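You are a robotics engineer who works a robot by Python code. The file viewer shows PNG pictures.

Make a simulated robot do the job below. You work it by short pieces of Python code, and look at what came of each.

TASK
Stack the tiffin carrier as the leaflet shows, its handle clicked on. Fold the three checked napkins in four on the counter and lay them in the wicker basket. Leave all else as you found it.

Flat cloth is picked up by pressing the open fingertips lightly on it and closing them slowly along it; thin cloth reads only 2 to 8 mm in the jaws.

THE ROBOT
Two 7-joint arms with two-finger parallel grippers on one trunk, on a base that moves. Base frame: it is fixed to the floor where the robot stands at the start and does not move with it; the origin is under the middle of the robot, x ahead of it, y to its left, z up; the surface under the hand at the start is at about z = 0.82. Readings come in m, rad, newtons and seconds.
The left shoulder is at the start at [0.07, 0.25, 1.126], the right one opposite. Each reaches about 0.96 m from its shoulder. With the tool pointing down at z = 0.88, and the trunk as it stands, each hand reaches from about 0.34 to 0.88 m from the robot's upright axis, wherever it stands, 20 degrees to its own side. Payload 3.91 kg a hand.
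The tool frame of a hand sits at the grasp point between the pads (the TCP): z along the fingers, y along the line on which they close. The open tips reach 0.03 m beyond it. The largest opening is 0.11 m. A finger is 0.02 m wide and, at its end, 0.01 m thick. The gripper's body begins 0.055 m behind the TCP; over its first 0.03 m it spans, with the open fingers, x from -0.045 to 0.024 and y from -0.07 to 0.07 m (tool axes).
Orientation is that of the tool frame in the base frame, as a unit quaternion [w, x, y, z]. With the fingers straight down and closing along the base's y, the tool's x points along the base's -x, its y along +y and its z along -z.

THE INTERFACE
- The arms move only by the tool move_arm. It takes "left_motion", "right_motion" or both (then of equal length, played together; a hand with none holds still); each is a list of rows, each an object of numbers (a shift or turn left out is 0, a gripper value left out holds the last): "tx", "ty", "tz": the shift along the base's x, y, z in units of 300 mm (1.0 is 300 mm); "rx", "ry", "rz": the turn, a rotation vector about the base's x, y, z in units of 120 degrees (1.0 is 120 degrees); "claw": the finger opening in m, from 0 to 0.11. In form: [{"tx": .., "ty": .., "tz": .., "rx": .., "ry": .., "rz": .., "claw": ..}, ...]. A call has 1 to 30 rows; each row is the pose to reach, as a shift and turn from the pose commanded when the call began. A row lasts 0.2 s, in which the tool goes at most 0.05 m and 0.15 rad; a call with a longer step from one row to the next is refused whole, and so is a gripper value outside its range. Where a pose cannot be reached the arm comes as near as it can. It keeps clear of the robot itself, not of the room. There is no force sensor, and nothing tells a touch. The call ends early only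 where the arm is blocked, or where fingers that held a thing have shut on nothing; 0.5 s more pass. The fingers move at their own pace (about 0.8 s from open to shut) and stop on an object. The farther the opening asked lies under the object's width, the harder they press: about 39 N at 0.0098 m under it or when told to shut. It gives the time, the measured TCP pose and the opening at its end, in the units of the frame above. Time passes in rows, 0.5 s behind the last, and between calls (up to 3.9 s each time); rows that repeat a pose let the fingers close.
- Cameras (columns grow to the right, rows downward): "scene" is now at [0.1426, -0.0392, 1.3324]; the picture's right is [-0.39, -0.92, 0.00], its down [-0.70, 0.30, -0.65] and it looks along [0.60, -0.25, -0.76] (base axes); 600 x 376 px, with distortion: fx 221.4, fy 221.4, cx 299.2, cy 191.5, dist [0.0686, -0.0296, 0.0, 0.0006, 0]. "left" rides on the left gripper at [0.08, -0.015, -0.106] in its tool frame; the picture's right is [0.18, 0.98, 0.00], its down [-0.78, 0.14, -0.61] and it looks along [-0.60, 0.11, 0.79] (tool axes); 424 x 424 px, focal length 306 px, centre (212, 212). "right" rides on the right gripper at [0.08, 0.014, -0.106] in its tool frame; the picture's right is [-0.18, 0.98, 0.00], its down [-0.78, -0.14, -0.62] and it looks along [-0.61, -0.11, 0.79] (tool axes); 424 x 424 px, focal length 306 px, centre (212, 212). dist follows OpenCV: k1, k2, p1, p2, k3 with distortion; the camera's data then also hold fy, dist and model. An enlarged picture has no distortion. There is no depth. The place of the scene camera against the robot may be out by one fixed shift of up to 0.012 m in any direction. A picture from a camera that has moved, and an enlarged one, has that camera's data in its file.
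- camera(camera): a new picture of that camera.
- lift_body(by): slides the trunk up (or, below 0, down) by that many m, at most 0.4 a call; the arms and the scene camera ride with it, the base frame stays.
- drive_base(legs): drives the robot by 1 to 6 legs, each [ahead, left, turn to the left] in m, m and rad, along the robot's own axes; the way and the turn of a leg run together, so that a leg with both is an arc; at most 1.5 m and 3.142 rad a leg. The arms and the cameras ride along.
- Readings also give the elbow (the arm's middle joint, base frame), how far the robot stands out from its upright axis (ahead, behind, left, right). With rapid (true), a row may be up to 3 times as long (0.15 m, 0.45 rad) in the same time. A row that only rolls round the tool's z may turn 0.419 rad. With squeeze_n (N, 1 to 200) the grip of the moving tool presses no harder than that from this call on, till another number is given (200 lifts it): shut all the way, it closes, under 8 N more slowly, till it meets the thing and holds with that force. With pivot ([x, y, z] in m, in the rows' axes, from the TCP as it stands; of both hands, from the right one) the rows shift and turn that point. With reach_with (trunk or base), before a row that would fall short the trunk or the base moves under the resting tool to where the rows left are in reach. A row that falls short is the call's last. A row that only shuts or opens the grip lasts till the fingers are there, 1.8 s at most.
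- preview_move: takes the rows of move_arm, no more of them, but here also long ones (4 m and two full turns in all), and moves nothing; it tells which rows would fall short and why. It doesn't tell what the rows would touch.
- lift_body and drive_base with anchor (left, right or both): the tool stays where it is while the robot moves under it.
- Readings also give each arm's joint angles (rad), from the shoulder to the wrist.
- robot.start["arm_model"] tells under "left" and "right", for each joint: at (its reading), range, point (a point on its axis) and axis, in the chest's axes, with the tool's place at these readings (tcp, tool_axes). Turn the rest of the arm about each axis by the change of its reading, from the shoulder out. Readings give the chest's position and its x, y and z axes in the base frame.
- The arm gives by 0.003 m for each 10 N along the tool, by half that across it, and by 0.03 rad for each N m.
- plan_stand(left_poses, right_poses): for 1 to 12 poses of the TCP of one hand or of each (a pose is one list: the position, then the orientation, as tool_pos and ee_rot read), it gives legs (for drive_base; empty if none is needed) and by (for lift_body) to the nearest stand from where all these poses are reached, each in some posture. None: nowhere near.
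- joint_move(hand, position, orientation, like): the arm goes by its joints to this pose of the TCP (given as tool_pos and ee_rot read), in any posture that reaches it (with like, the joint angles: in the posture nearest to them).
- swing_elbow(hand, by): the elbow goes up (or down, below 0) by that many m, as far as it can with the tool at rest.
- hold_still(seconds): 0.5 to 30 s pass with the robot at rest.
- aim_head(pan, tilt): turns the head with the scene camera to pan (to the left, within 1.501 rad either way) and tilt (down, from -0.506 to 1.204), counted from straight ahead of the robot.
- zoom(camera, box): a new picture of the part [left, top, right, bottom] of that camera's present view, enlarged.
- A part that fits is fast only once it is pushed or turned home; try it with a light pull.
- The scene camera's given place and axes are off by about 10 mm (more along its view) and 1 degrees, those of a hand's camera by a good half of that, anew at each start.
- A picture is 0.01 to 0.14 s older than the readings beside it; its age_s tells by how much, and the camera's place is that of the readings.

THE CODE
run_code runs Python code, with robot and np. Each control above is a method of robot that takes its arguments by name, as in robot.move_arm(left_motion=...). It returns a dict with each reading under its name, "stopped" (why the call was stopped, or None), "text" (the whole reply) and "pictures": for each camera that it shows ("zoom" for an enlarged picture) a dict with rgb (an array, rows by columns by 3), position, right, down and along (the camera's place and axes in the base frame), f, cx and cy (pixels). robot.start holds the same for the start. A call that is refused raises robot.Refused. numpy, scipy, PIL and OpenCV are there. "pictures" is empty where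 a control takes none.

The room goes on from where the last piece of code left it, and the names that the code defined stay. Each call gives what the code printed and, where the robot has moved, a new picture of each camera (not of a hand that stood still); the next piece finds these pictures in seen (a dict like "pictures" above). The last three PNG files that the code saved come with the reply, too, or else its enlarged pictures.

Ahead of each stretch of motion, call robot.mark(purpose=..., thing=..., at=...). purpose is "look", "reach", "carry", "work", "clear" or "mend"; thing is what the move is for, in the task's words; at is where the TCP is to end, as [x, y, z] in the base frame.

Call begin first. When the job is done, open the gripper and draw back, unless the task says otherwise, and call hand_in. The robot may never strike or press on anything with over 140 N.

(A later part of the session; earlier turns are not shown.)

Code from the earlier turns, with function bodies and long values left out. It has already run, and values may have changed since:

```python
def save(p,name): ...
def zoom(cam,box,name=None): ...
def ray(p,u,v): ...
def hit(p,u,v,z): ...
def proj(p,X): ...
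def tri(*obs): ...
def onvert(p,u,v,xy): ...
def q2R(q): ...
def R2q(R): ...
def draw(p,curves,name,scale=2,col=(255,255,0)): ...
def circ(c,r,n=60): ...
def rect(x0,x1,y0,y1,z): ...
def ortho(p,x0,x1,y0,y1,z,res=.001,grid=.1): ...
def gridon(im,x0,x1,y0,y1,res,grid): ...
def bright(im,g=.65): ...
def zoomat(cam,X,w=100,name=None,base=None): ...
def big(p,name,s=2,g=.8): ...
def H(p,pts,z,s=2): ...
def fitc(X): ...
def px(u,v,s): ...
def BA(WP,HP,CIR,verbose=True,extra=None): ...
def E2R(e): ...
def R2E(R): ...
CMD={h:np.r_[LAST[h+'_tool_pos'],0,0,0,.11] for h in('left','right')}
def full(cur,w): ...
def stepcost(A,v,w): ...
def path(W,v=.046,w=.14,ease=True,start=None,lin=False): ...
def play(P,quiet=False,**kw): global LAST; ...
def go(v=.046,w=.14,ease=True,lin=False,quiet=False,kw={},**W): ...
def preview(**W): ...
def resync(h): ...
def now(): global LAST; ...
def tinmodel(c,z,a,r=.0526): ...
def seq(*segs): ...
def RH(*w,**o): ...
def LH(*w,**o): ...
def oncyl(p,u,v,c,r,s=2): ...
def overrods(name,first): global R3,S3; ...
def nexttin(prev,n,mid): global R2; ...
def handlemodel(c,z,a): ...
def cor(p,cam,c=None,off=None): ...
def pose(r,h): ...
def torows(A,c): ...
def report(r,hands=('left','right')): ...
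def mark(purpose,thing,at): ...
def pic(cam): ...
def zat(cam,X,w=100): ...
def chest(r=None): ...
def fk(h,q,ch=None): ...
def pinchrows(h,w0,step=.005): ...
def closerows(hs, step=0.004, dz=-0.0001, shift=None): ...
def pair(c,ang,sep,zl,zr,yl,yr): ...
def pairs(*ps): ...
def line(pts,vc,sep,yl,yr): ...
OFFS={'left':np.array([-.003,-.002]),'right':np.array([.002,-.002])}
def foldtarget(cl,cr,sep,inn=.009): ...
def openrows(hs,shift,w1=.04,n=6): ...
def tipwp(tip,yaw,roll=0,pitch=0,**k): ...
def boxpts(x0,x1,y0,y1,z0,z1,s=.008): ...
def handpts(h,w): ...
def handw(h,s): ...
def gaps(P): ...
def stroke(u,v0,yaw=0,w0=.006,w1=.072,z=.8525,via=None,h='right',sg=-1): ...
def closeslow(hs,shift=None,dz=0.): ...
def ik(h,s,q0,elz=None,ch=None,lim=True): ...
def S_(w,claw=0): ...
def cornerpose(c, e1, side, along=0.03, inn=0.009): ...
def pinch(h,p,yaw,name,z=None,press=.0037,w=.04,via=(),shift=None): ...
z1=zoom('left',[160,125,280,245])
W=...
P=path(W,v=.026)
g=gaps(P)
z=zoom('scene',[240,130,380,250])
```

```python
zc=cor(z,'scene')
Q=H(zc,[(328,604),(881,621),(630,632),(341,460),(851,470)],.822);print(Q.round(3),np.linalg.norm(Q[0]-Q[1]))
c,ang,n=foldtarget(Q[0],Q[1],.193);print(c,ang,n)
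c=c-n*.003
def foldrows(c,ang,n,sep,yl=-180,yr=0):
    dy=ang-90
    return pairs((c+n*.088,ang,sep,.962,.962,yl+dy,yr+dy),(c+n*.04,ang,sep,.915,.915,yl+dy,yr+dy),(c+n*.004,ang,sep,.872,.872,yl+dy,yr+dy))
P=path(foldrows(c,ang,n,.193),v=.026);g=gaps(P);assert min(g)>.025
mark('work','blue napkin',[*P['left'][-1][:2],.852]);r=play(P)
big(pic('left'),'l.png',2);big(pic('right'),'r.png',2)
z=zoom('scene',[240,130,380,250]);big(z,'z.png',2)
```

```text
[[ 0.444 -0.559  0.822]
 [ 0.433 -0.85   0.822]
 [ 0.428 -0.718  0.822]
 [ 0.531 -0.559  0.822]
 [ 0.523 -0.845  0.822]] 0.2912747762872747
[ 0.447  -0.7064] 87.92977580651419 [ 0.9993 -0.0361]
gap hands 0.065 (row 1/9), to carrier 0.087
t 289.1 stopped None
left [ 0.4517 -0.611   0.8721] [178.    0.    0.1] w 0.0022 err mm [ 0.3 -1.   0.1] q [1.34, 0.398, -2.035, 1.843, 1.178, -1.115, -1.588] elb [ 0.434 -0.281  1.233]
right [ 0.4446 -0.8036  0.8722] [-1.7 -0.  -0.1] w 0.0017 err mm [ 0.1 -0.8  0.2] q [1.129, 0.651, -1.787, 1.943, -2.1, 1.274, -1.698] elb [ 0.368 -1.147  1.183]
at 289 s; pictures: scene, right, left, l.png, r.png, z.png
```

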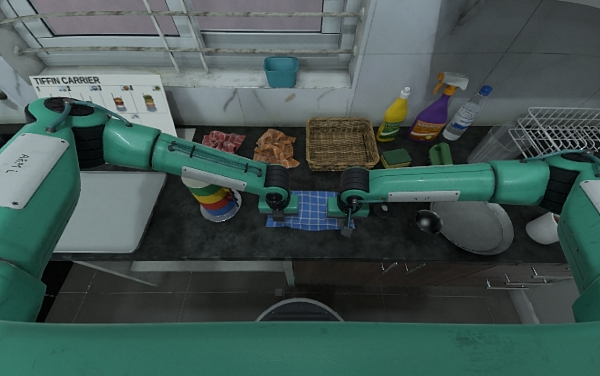

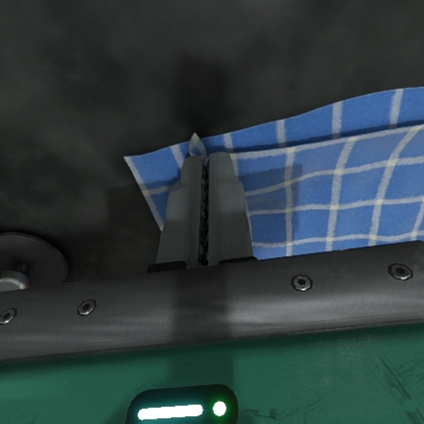

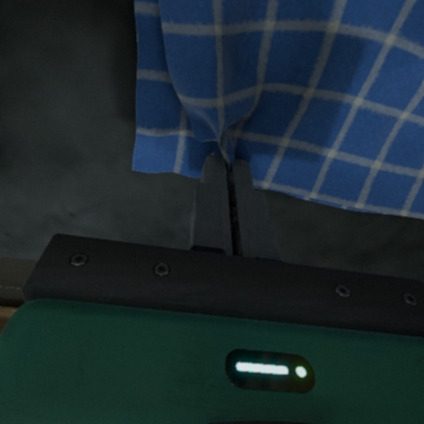

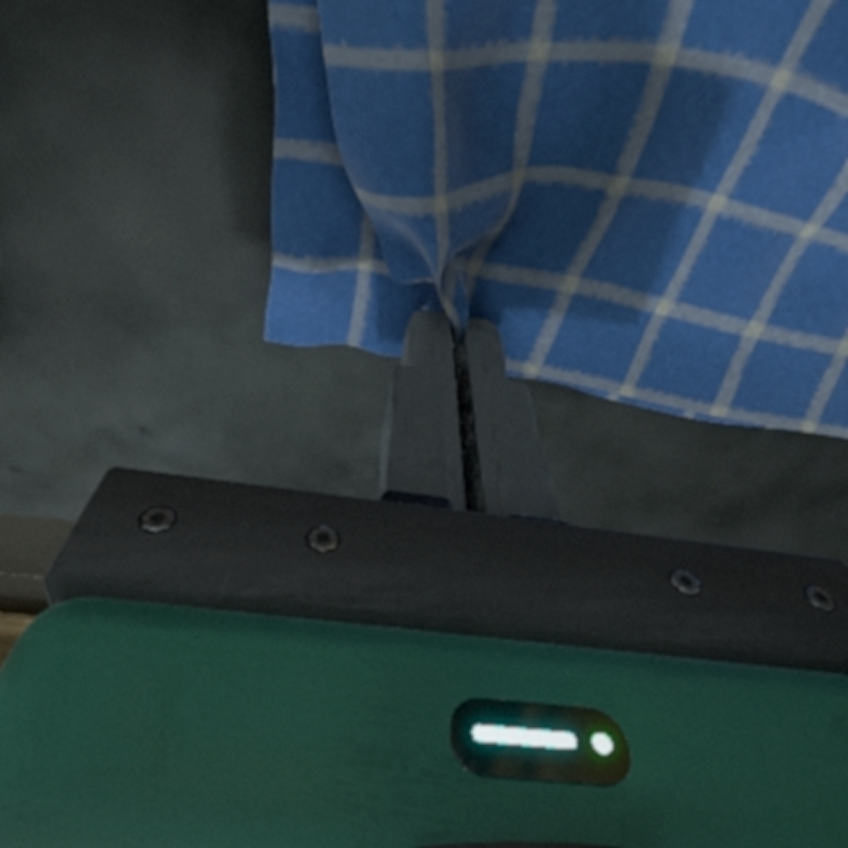

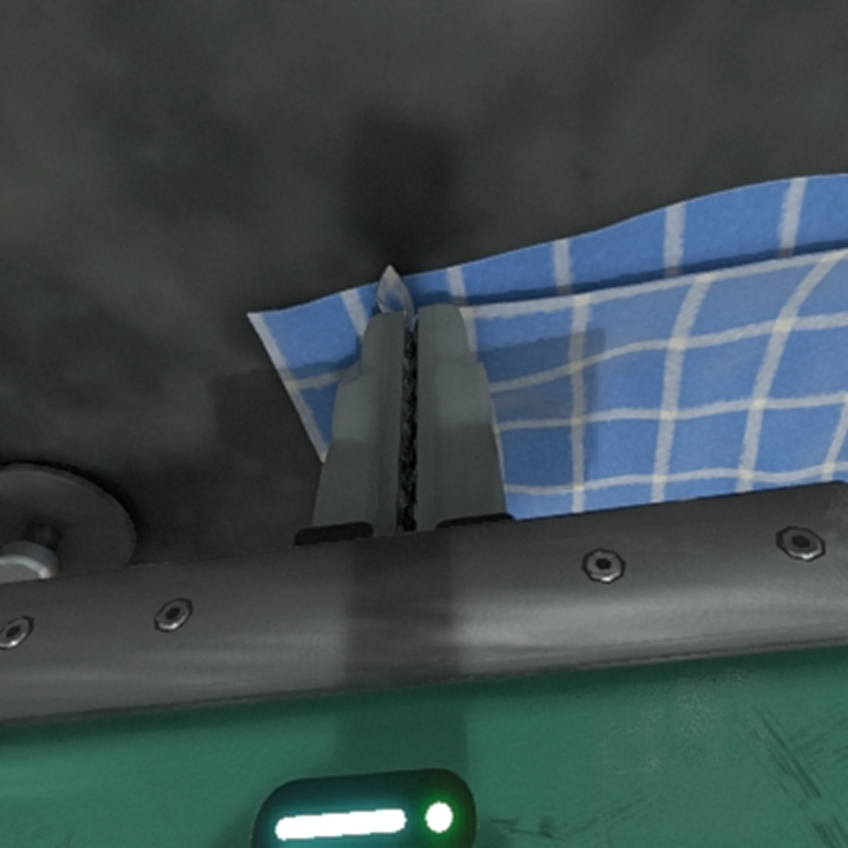

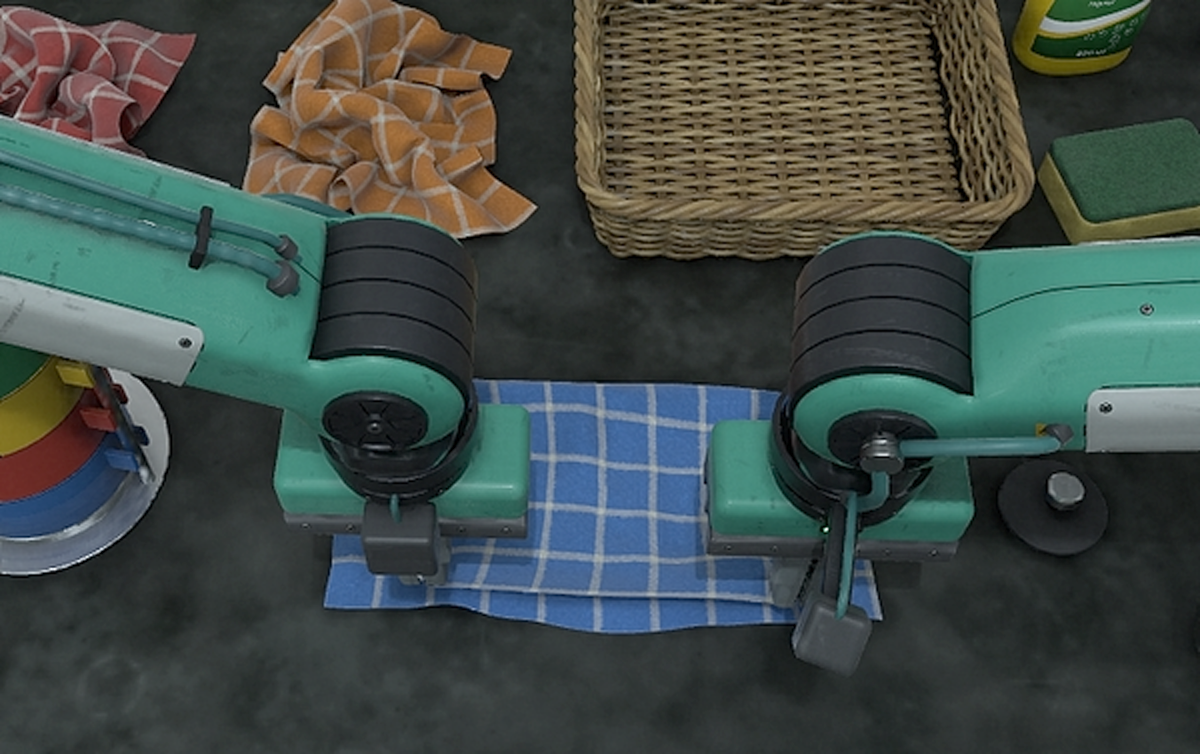

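```python
def release1(c,ang,sep,yl=-180,yr=0,zl=.8522,zr=.8512,out=.02):
    dy=ang-90;e=np.array([np.cos(np.radians(ang)),np.sin(np.radians(ang)),0])
    P=path(pairs((c,ang,sep,zl,zr,yl+dy,yr+dy)),v=.012,ease=False)
    old={h:CMD[h].copy() for h in CMD}
    for h in CMD: CMD[h]=P[h][-1].copy()
    O=openrows(['left','right'],dict(left=e*out,right=-e*out))
    for h in CMD: CMD[h]=old[h]
    return {h:np.vstack([P[h],O[h]]) for h in P}
P=release1(c-n*.002,ang,.193);g=gaps(P);assert min(g)>.025
r=play(P)
W=dict(left=[dict(d=[0,0,.05]),dict(p=[.42,-.585,1.03]),dict(p=[.40,-.52,1.17])],right=[dict(d=[0,0,.05]),dict(p=[.46,-.86,.94],yaw=-25),dict(p=[.50,-.88,.94],yaw=-55)])
P=path(W);g=gaps(P);assert min(g)>.025
mark('clear','blue napkin',[.50,-.88,.94]);r=play(P)
z=zoom('scene',[240,130,380,250]);big(z,'z.png',2)
```

```text
gap hands 0.065 (row 0/9), to carrier 0.072
t 296.4 stopped None
left [ 0.4457 -0.5911  0.8534] [178.   0.   0.] w 0.0395 err mm [-0.5 -1.3  1.2] q [1.314, 0.435, -2.059, 1.847, 1.134, -1.087, -1.597] elb [ 0.426 -0.267  1.224]
right [ 0.4375 -0.8235  0.852 ] [-2.1  0.1 -0. ] w 0.0395 err mm [-0.2 -0.9  0.8] q [1.098, 0.691, -1.806, 1.934, -2.135, 1.23, -1.717] elb [ 0.354 -1.16   1.177]
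gap hands 0.105 (row 0/10), to carrier 0.072
t 299.3 stopped None
left [ 0.3998 -0.5211  1.1702] [178.    0.1  -0.1] w 0.0395 err mm [-0.2 -1.1  0.2] q [1.841, 0.771, -1.745, 2.332, 1.717, -1.452, -1.644] elb [ 0.36  -0.154  1.404]
right [ 0.5    -0.8807  0.9405] [-54.8  -0.   -0.3] w 0.0395 err mm [ 0.  -0.7  0.5] q [1.178, 0.833, -1.614, 1.939, -1.944, 1.365, -1.031] elb [ 0.334 -1.202  1.217]
at 299 s; pictures: scene, right, left, z.png
```

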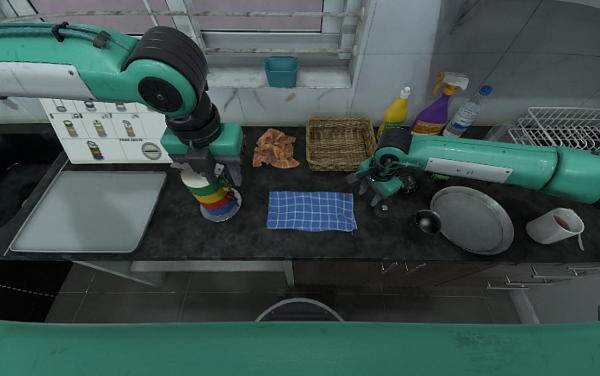

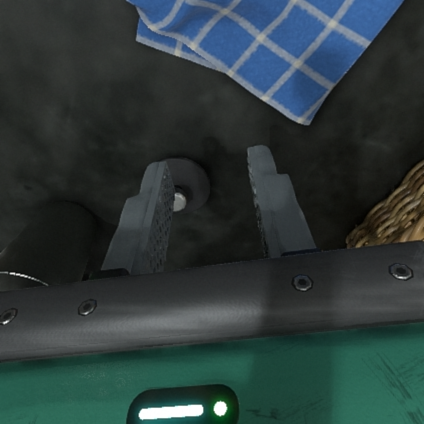

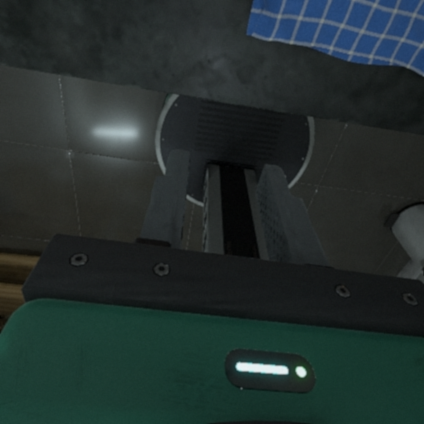

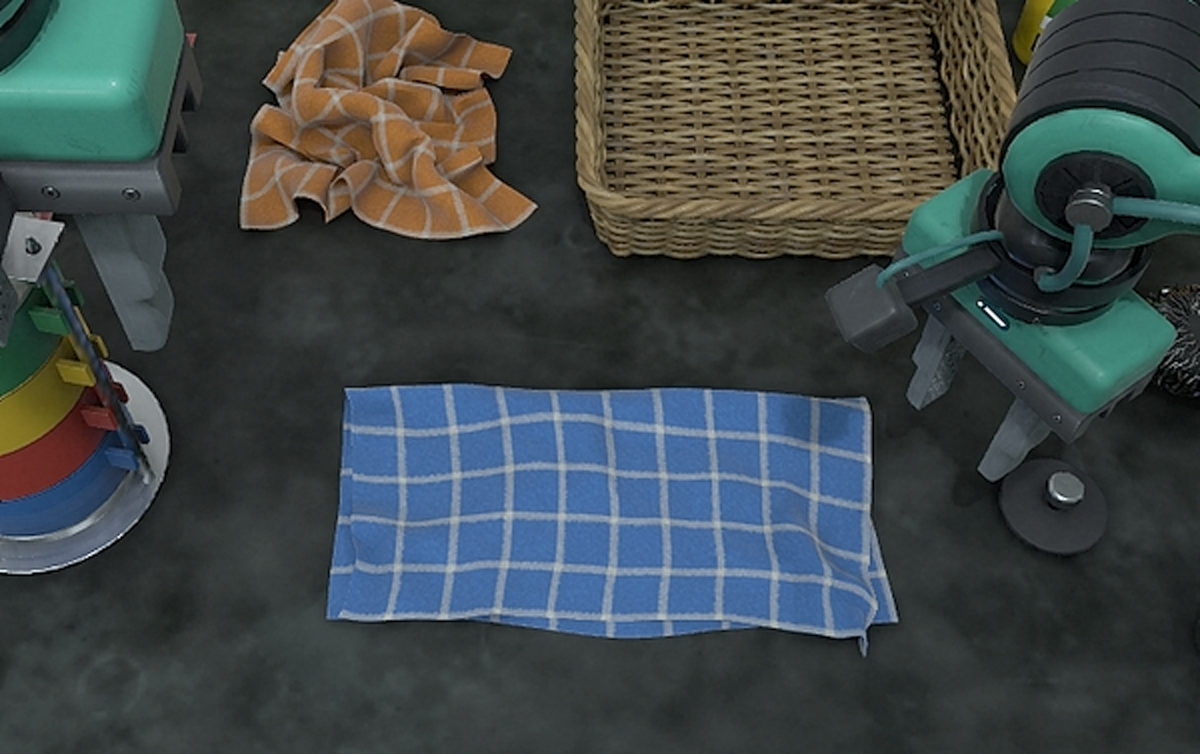

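```python
zc=cor(z,'scene')
Q=H(zc,[(345,388),(868,398),(898,622),(328,618),(340,612),(870,515),(340,505)],.823);print(Q.round(3))
z2=zat('scene',[.48,-.83,.82],70);big(z2,'z.png',2)
z3=zoom('right',[100,0,330,230]);big(z3,'r.png',2)
```

```text
[[ 0.576 -0.558  0.823]
 [ 0.568 -0.859  0.823]
 [ 0.431 -0.858  0.823]
 [ 0.434 -0.559  0.823]
 [ 0.438 -0.565  0.823]
 [ 0.494 -0.851  0.823]
 [ 0.501 -0.561  0.823]]
at 299 s; pictures: z.png, r.png
```

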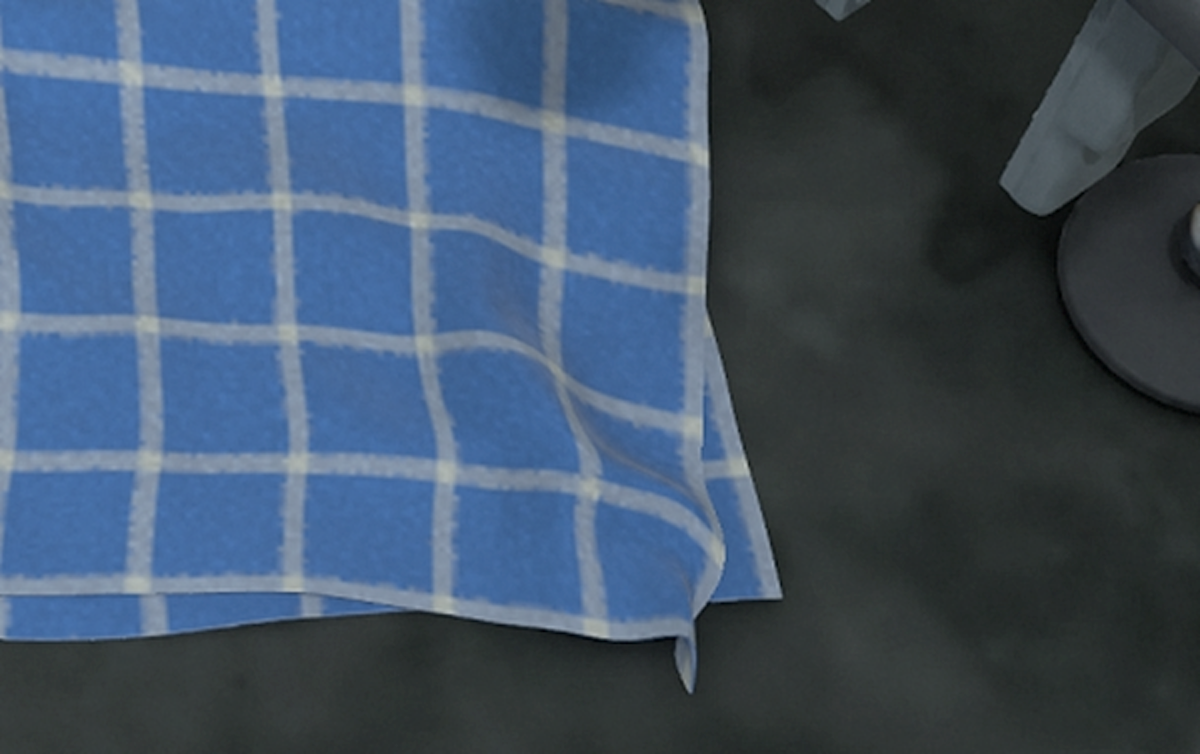

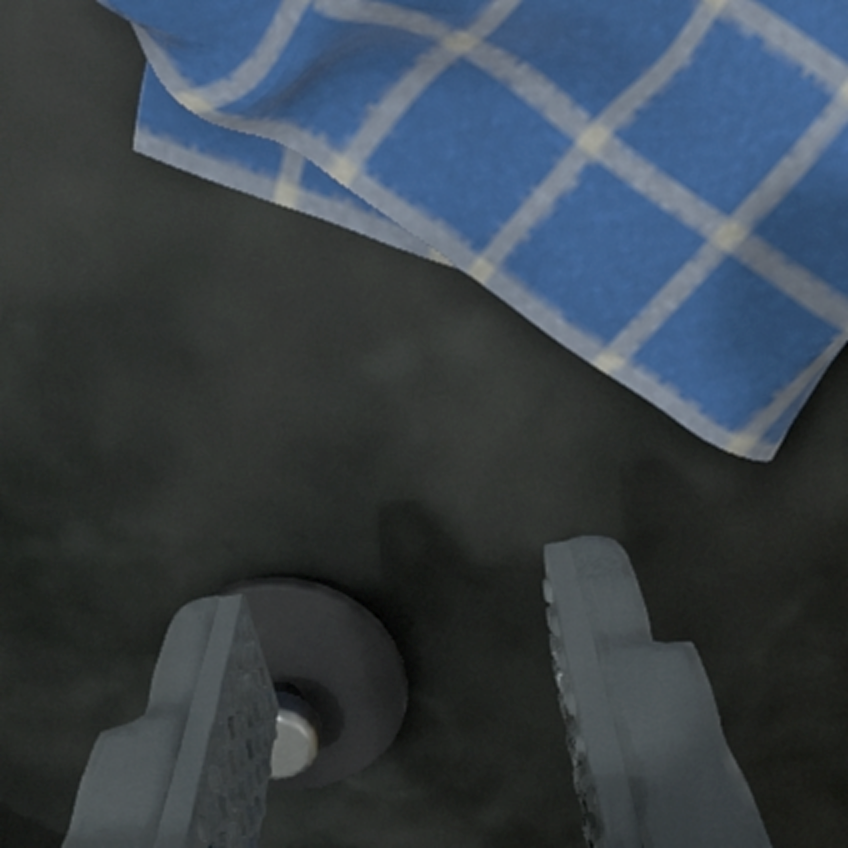

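```python
p=np.array([.4995,-.841])+OFFS['right'];yaw=-91.
r=pinch('right',p,yaw,'blue napkin',z=.8522,press=.003,via=[dict(p=[.501,-.852,.895],yaw=yaw)],shift=np.array([0,-.012,0]))
z1=zoom('right',[130,90,290,250]);big(z1,'r.png',2,g=.6)
z=zoom('scene',[240,130,380,250]);big(z,'z.png',2)
```

```text
gap hands 0.228 (row 3/10), to carrier 0.133
t 301.7 stopped None
right [ 0.5009 -0.8429  0.8517] [-91.   -0.2  -0.1] w 0.0395 err mm [-0.6  0.1  2.5] q [1.014, 0.693, -1.609, 1.773, -2.087, 1.288, -0.387] elb [ 0.343 -1.159  1.157]
t 303.6 stopped None
right [ 0.5007 -0.8547  0.8513] [-91.    0.2  -0. ] w 0.0017 err mm [-0.8  0.3  2.1] q [1.012, 0.721, -1.607, 1.782, -2.086, 1.274, -0.405] elb [ 0.337 -1.169  1.16 ]
at 304 s; pictures: scene, right, r.png, z.png
```

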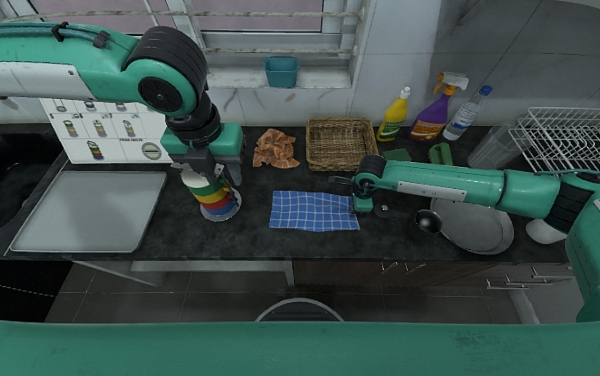

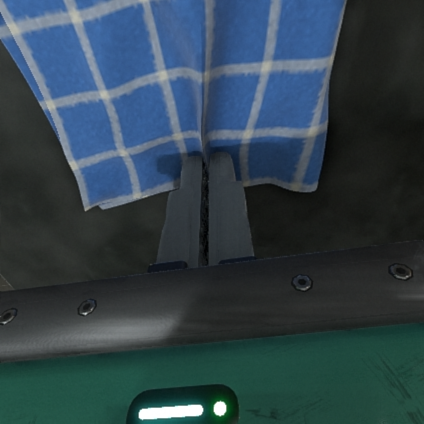

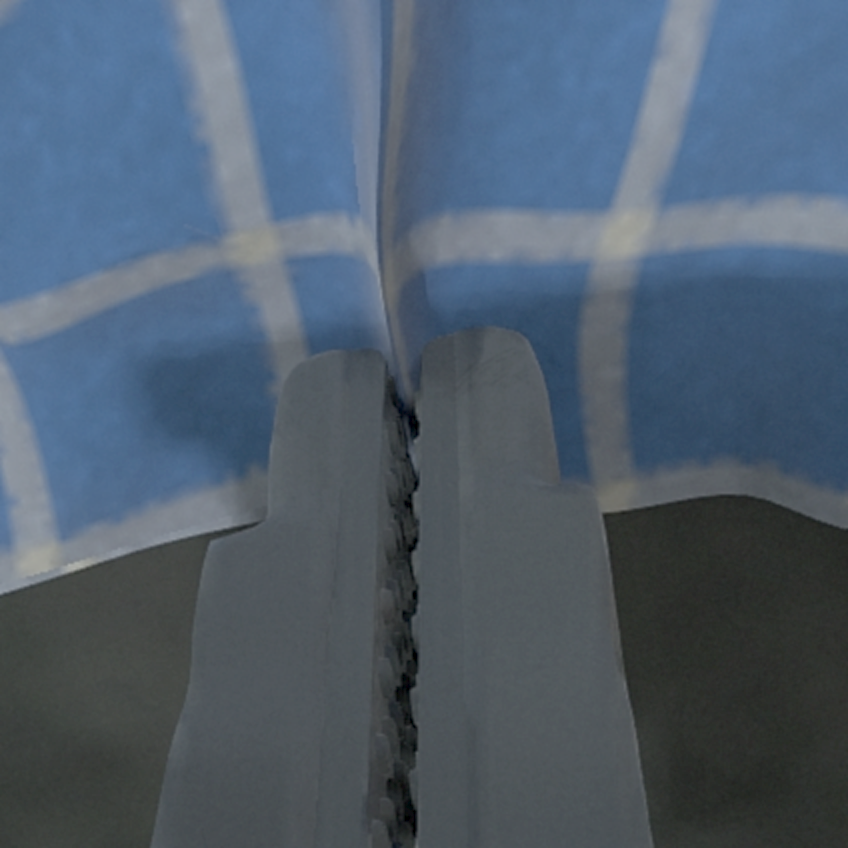

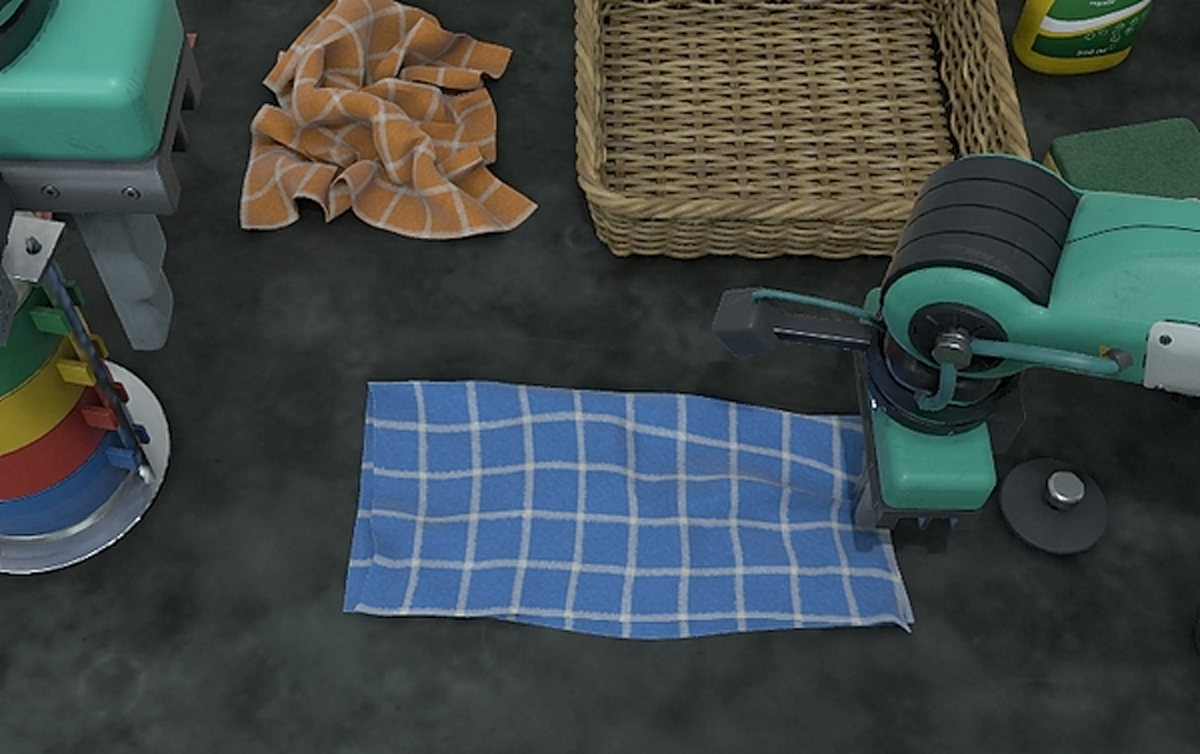

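```python
mark('mend','blue napkin',[.503,-.85,.85])
O=openrows(['right'],dict(right=np.array([0,.009,0])),w1=.042)
r=play(O)
r=play(seq(RH(dict(d=[.002,.002,.007],claw=.046),one=True),RH(dict(d=[0,.002,-.004]),one=True),RH(dict(z=.8468),one=True)))
z1=zoom('right',[110,70,310,270]);big(z1,'r0.png',2,g=.6)
r=play(closeslow(['right'],shift=dict(right=np.array([0,-.014,0]))))
z1=zoom('right',[110,70,310,270]);big(z1,'r.png',2,g=.6)
z=zoom('scene',[240,130,380,250]);big(z,'z.png',2)
```

```text
t 305.5 stopped None
right [ 0.5016 -0.8464  0.8516] [-90.9  -0.2   0.1] w 0.0417 err mm [ 0.1 -0.4  2.4] q [1.012, 0.702, -1.607, 1.777, -2.093, 1.285, -0.391] elb [ 0.342 -1.162  1.157]
t 306.5 stopped None
right [ 0.5033 -0.8423  0.8515] [-91.   -0.2   0. ] w 0.0454 err mm [-0.2 -0.3  4.7] q [1.012, 0.688, -1.606, 1.765, -2.087, 1.288, -0.393] elb [ 0.344 -1.158  1.156]
t 308.9 stopped None
right [ 0.5033 -0.854   0.8514] [-90.8   0.2  -0. ] w 0.002 err mm [-0.2  2.   4.6] q [1.011, 0.717, -1.602, 1.772, -2.082, 1.276, -0.415] elb [ 0.338 -1.167  1.159]
at 309 s; pictures: scene, r0.png, r.png, z.png
```

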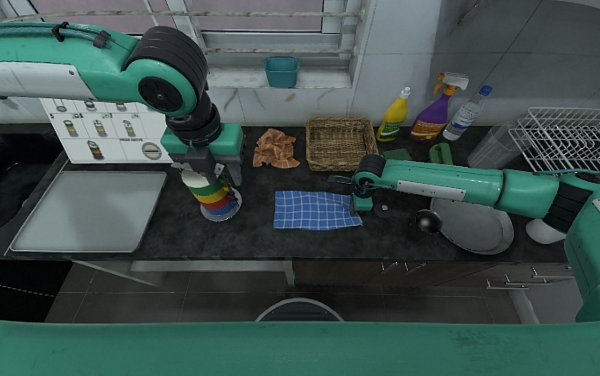

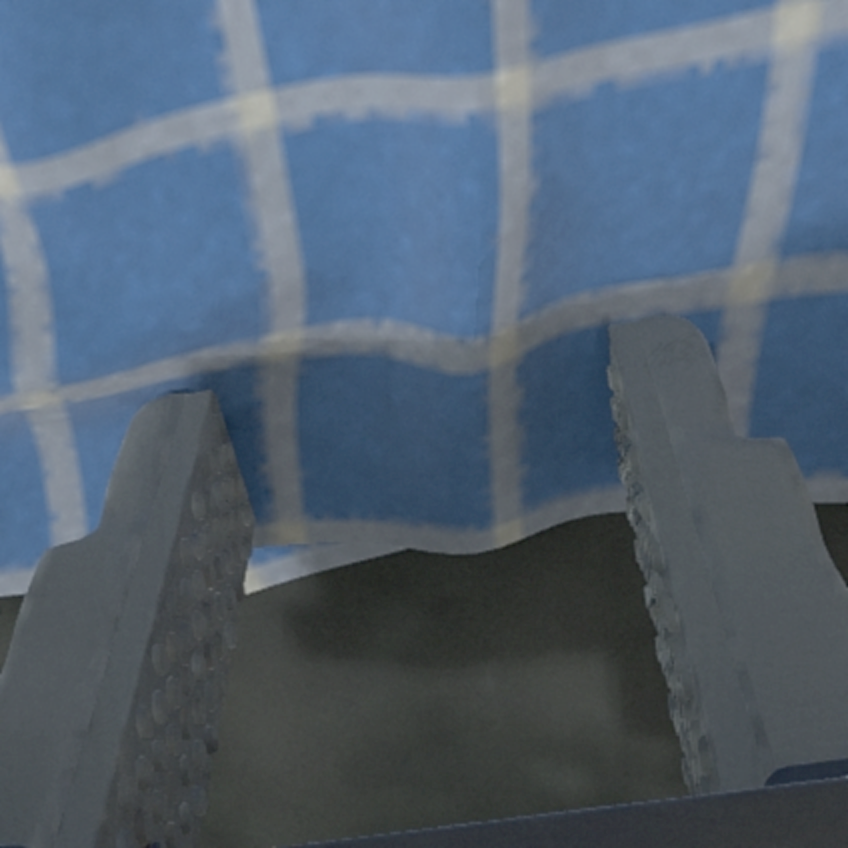

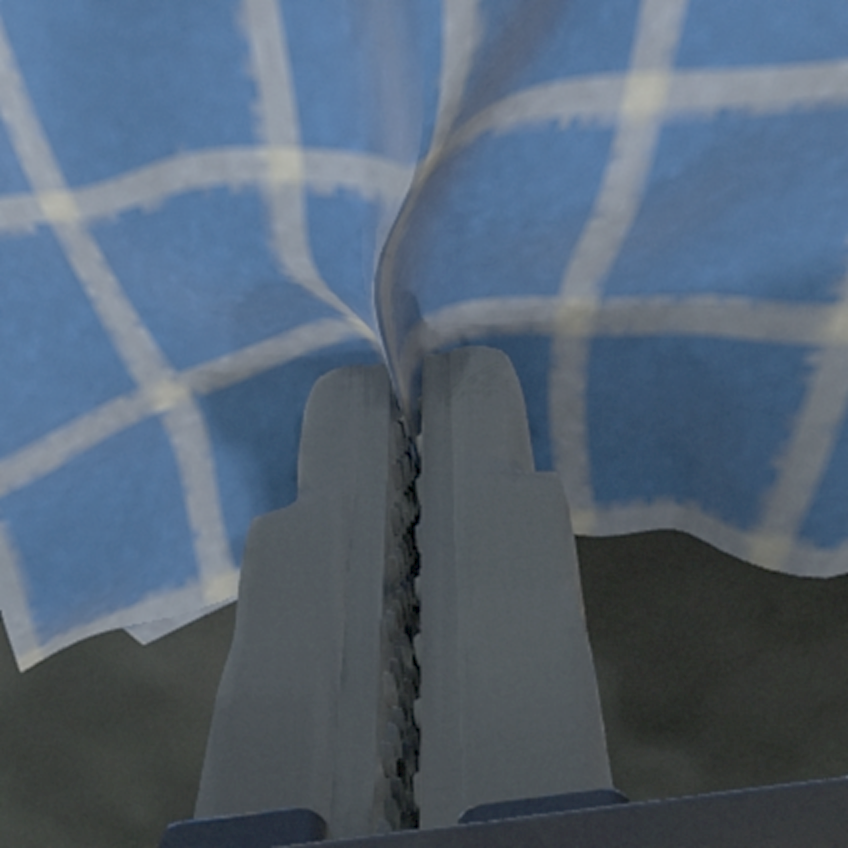

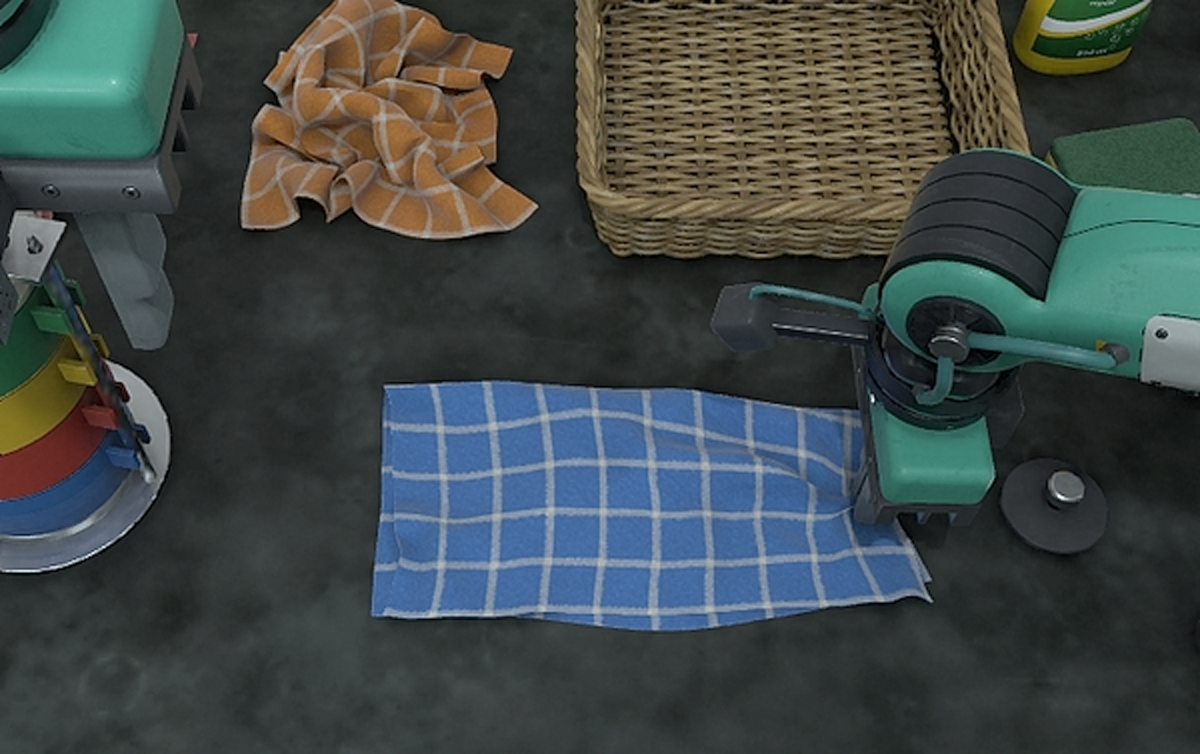

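```python
zc=cor(z,'scene')
Q=H(zc,[(384,386),(372,616),(380,500)],.823);print(Q.round(3))
uend=(Q[0,0]+Q[1,0])/2+OFFS['right'][0];vend=Q[2,1]-.05+OFFS['right'][1]
def arc2(p0,p1,th,h=.083,z0=.852):
    p0=np.array(p0[:2]);p1=np.array(p1[:2])
    return [dict(p=[*(p0+(p1-p0)*(1-np.cos(t))/2),z0+h*np.sin(t)]) for t in np.radians(th)]
p0=CMD['right'][:2].copy();p1=np.array([uend,vend]);print(p0,p1)
mark('work','blue napkin',[*p1,.86])
r=go(right=arc2(p0,p1,[20,40,60]),v=.022)
z1=zoom('right',[60,40,360,340]);big(z1,'r.png',2,g=.6)
z=zoom('scene',[240,130,380,250]);big(z,'z.png',2)
```

```text
[[ 0.577 -0.58   0.823]
 [ 0.435 -0.582  0.823]
 [ 0.503 -0.582  0.823]]
[ 0.5035 -0.856 ] [ 0.5083 -0.6339]
t 311.4 stopped None
right [ 0.5042 -0.8011  0.9231] [-90.9  -0.1  -0.2] w 0.002 err mm [-0.5 -0.7 -0.8] q [1.098, 0.639, -1.552, 1.859, -2.011, 1.431, -0.305] elb [ 0.368 -1.142  1.176]
at 312 s; pictures: scene, right, r.png, z.png
```

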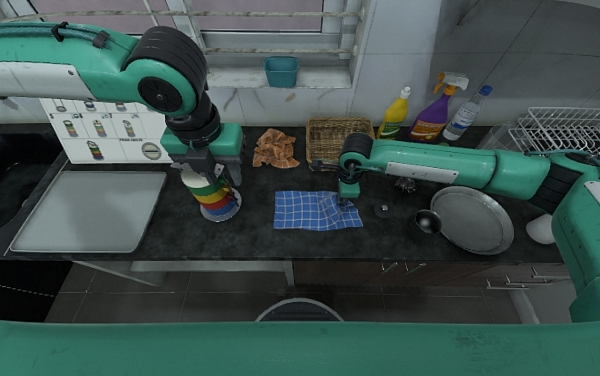

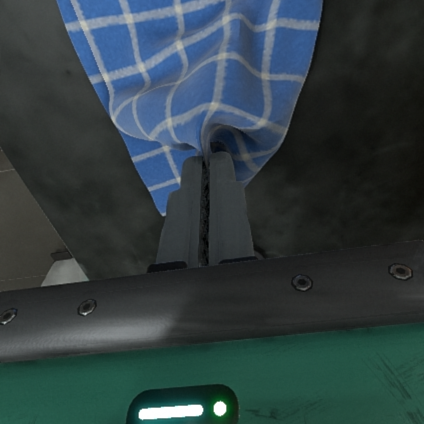

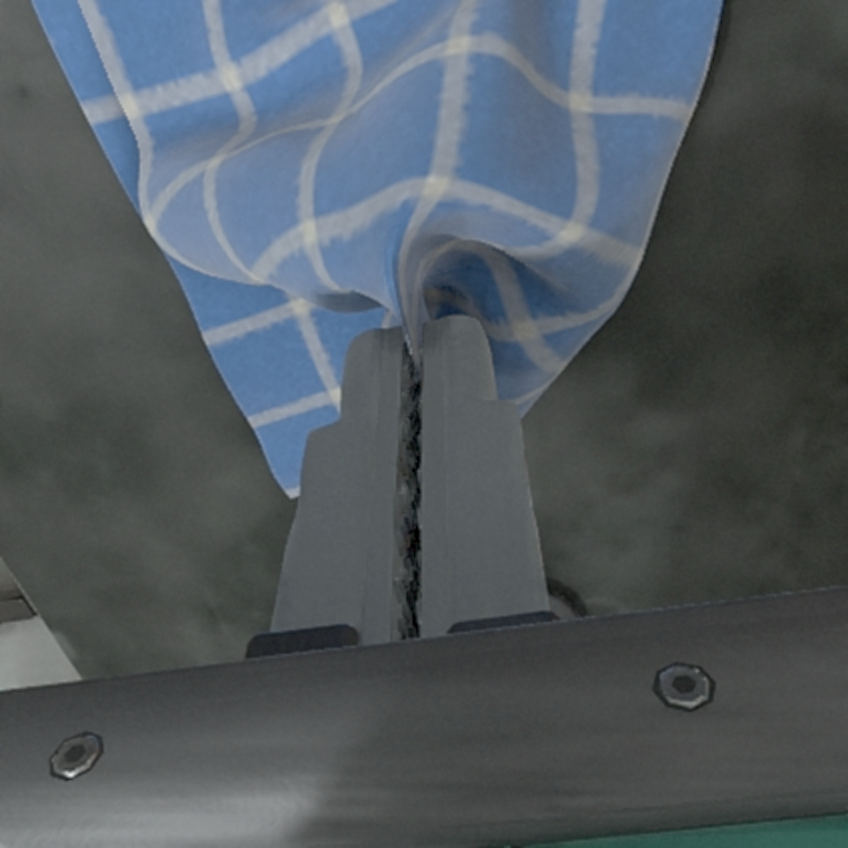

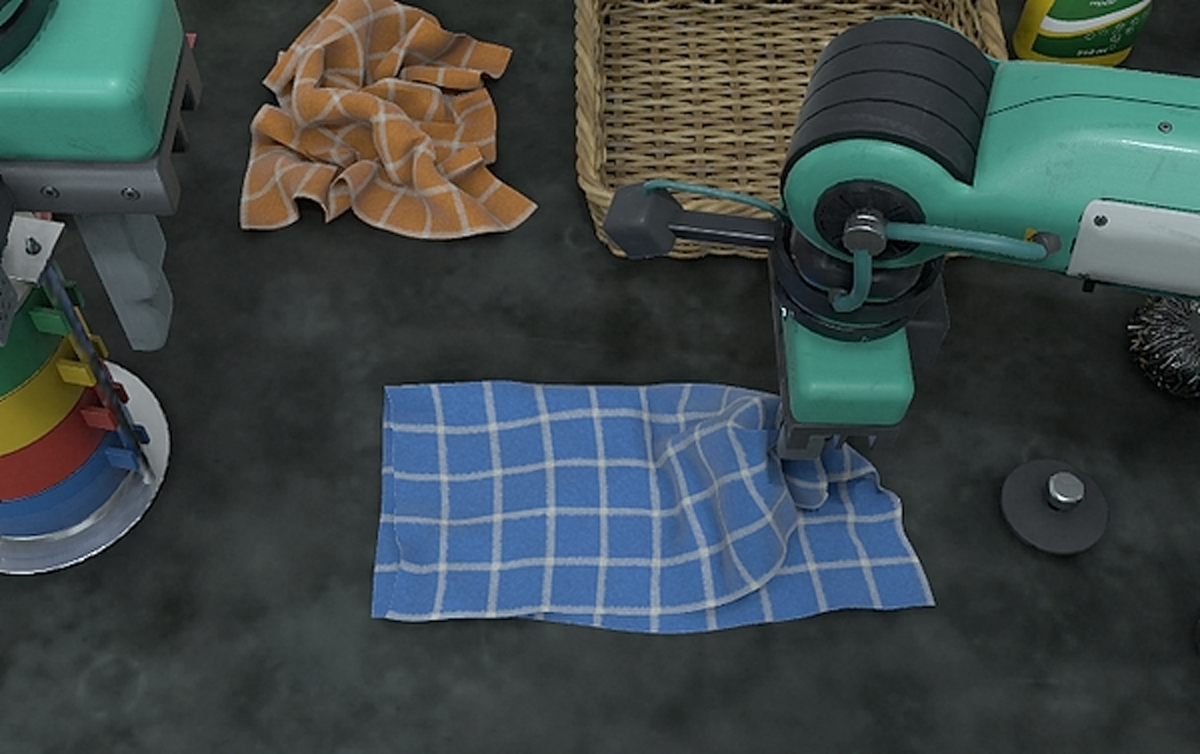

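```python
mark('mend','blue napkin',[.5035,-.856,.85])
P=seq(RH(*arc2(p0,p1,[40,20]),dict(p=[p0[0],p0[1]-.001,.858]),v=.02),RH(dict(z=.8492),v=.008,ease=False))
r=play(P)
r=play(openrows(['right'],dict(right=np.array([0,.009,0])),w1=.048))
z1=zoom('right',[60,40,360,340]);big(z1,'r.png',2,g=.6)
z=zoom('scene',[240,130,380,250]);big(z,'z.png',2)
```

```text
t 313.4 stopped None
right [ 0.5037 -0.8579  0.8519] [-90.8  -0.1  -0.2] w 0.002 err mm [ 0.2 -0.9  2.7] q [1.012, 0.721, -1.607, 1.77, -2.077, 1.274, -0.421] elb [ 0.337 -1.169  1.162]
t 315.4 stopped None
right [ 0.5035 -0.8491  0.8516] [-90.9  -0.2   0.1] w 0.0468 err mm [ 0.  -1.1  2.4] q [1.012, 0.703, -1.607, 1.768, -2.091, 1.283, -0.4] elb [ 0.342 -1.162  1.159]
at 315 s; pictures: scene, right, r.png, z.png
```

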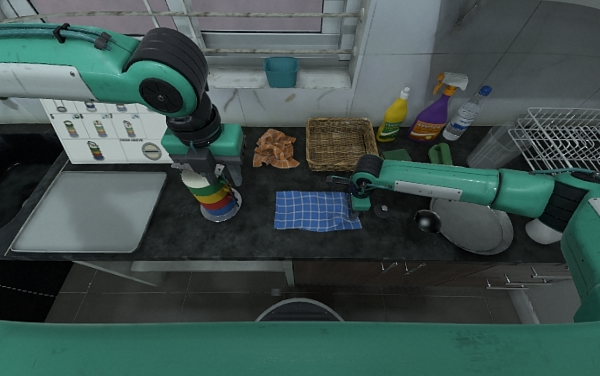

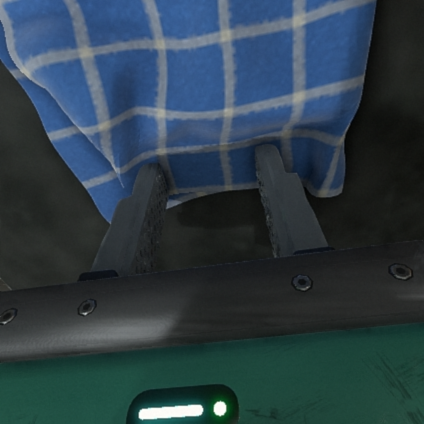

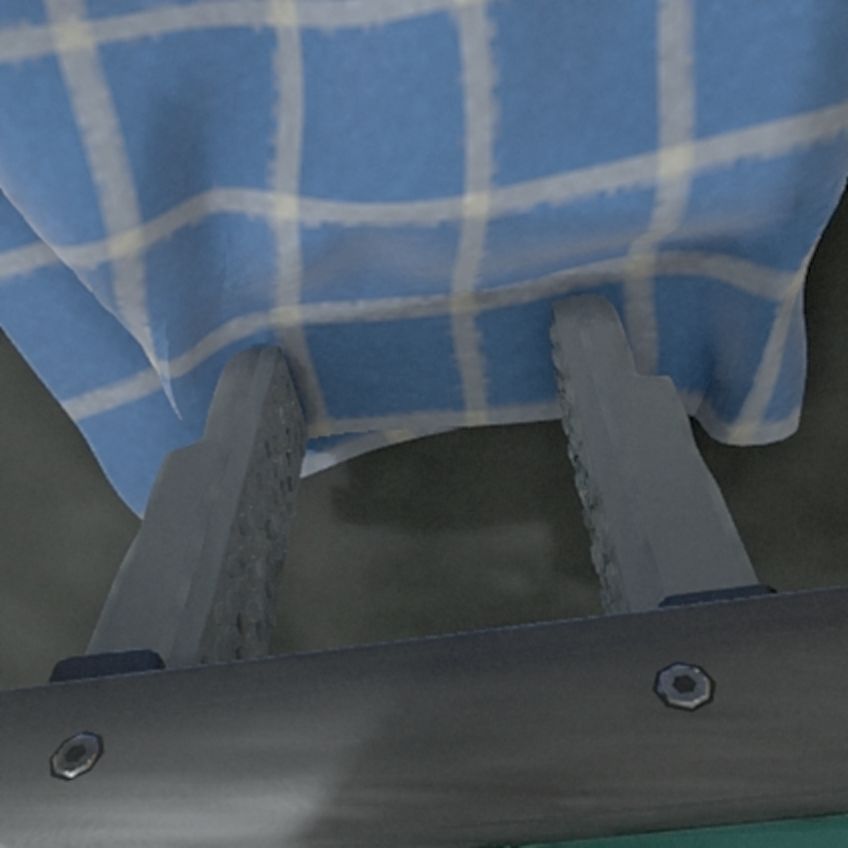

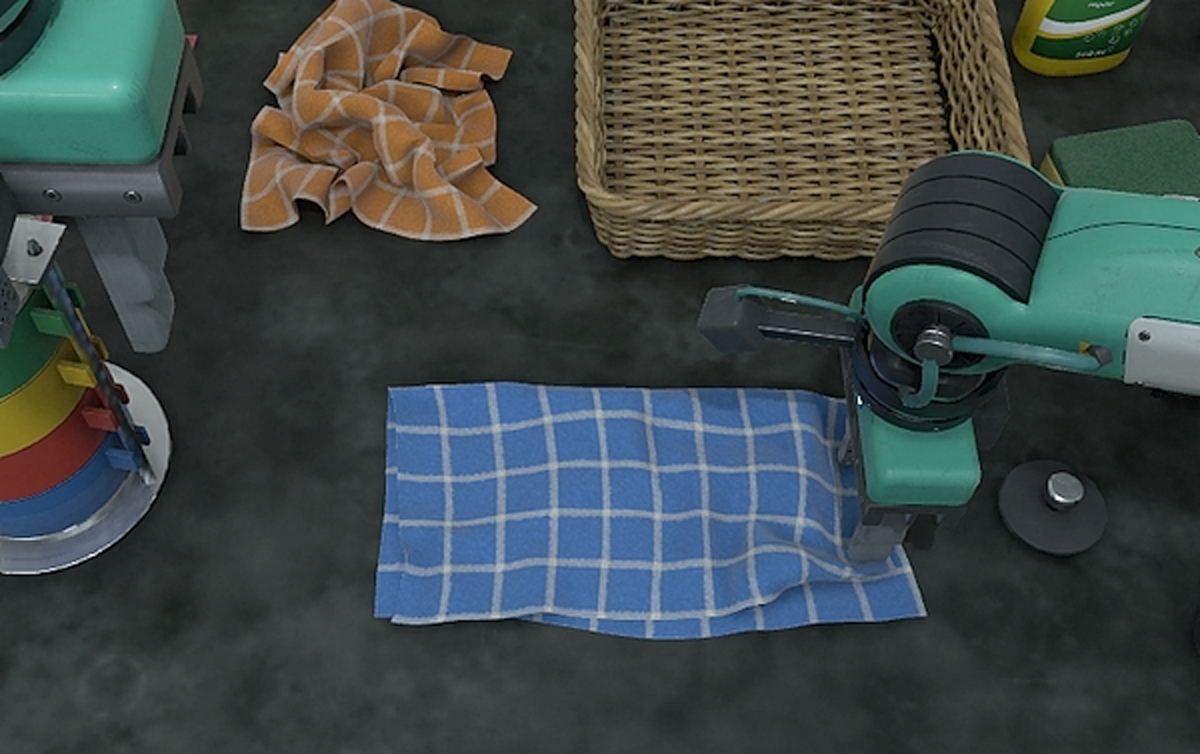

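```python
r=go(right=[dict(d=[0,0,.012]),dict(d=[0,-.02,.04],claw=.06)],v=.03)
z1=pic('right');big(z1,'r.png',2,g=.7)
z=zat('scene',[.48,-.81,.82],70);big(z,'z.png',2)
```

```text
t 316.5 stopped None
right [ 0.5032 -0.8693  0.9009] [-91.    0.2  -0. ] w 0.0599 err mm [-0.3 -1.3 -0.3] q [1.068, 0.782, -1.571, 1.866, -2.026, 1.342, -0.415] elb [ 0.333 -1.187  1.185]
at 317 s; pictures: scene, right, r.png, z.png
```

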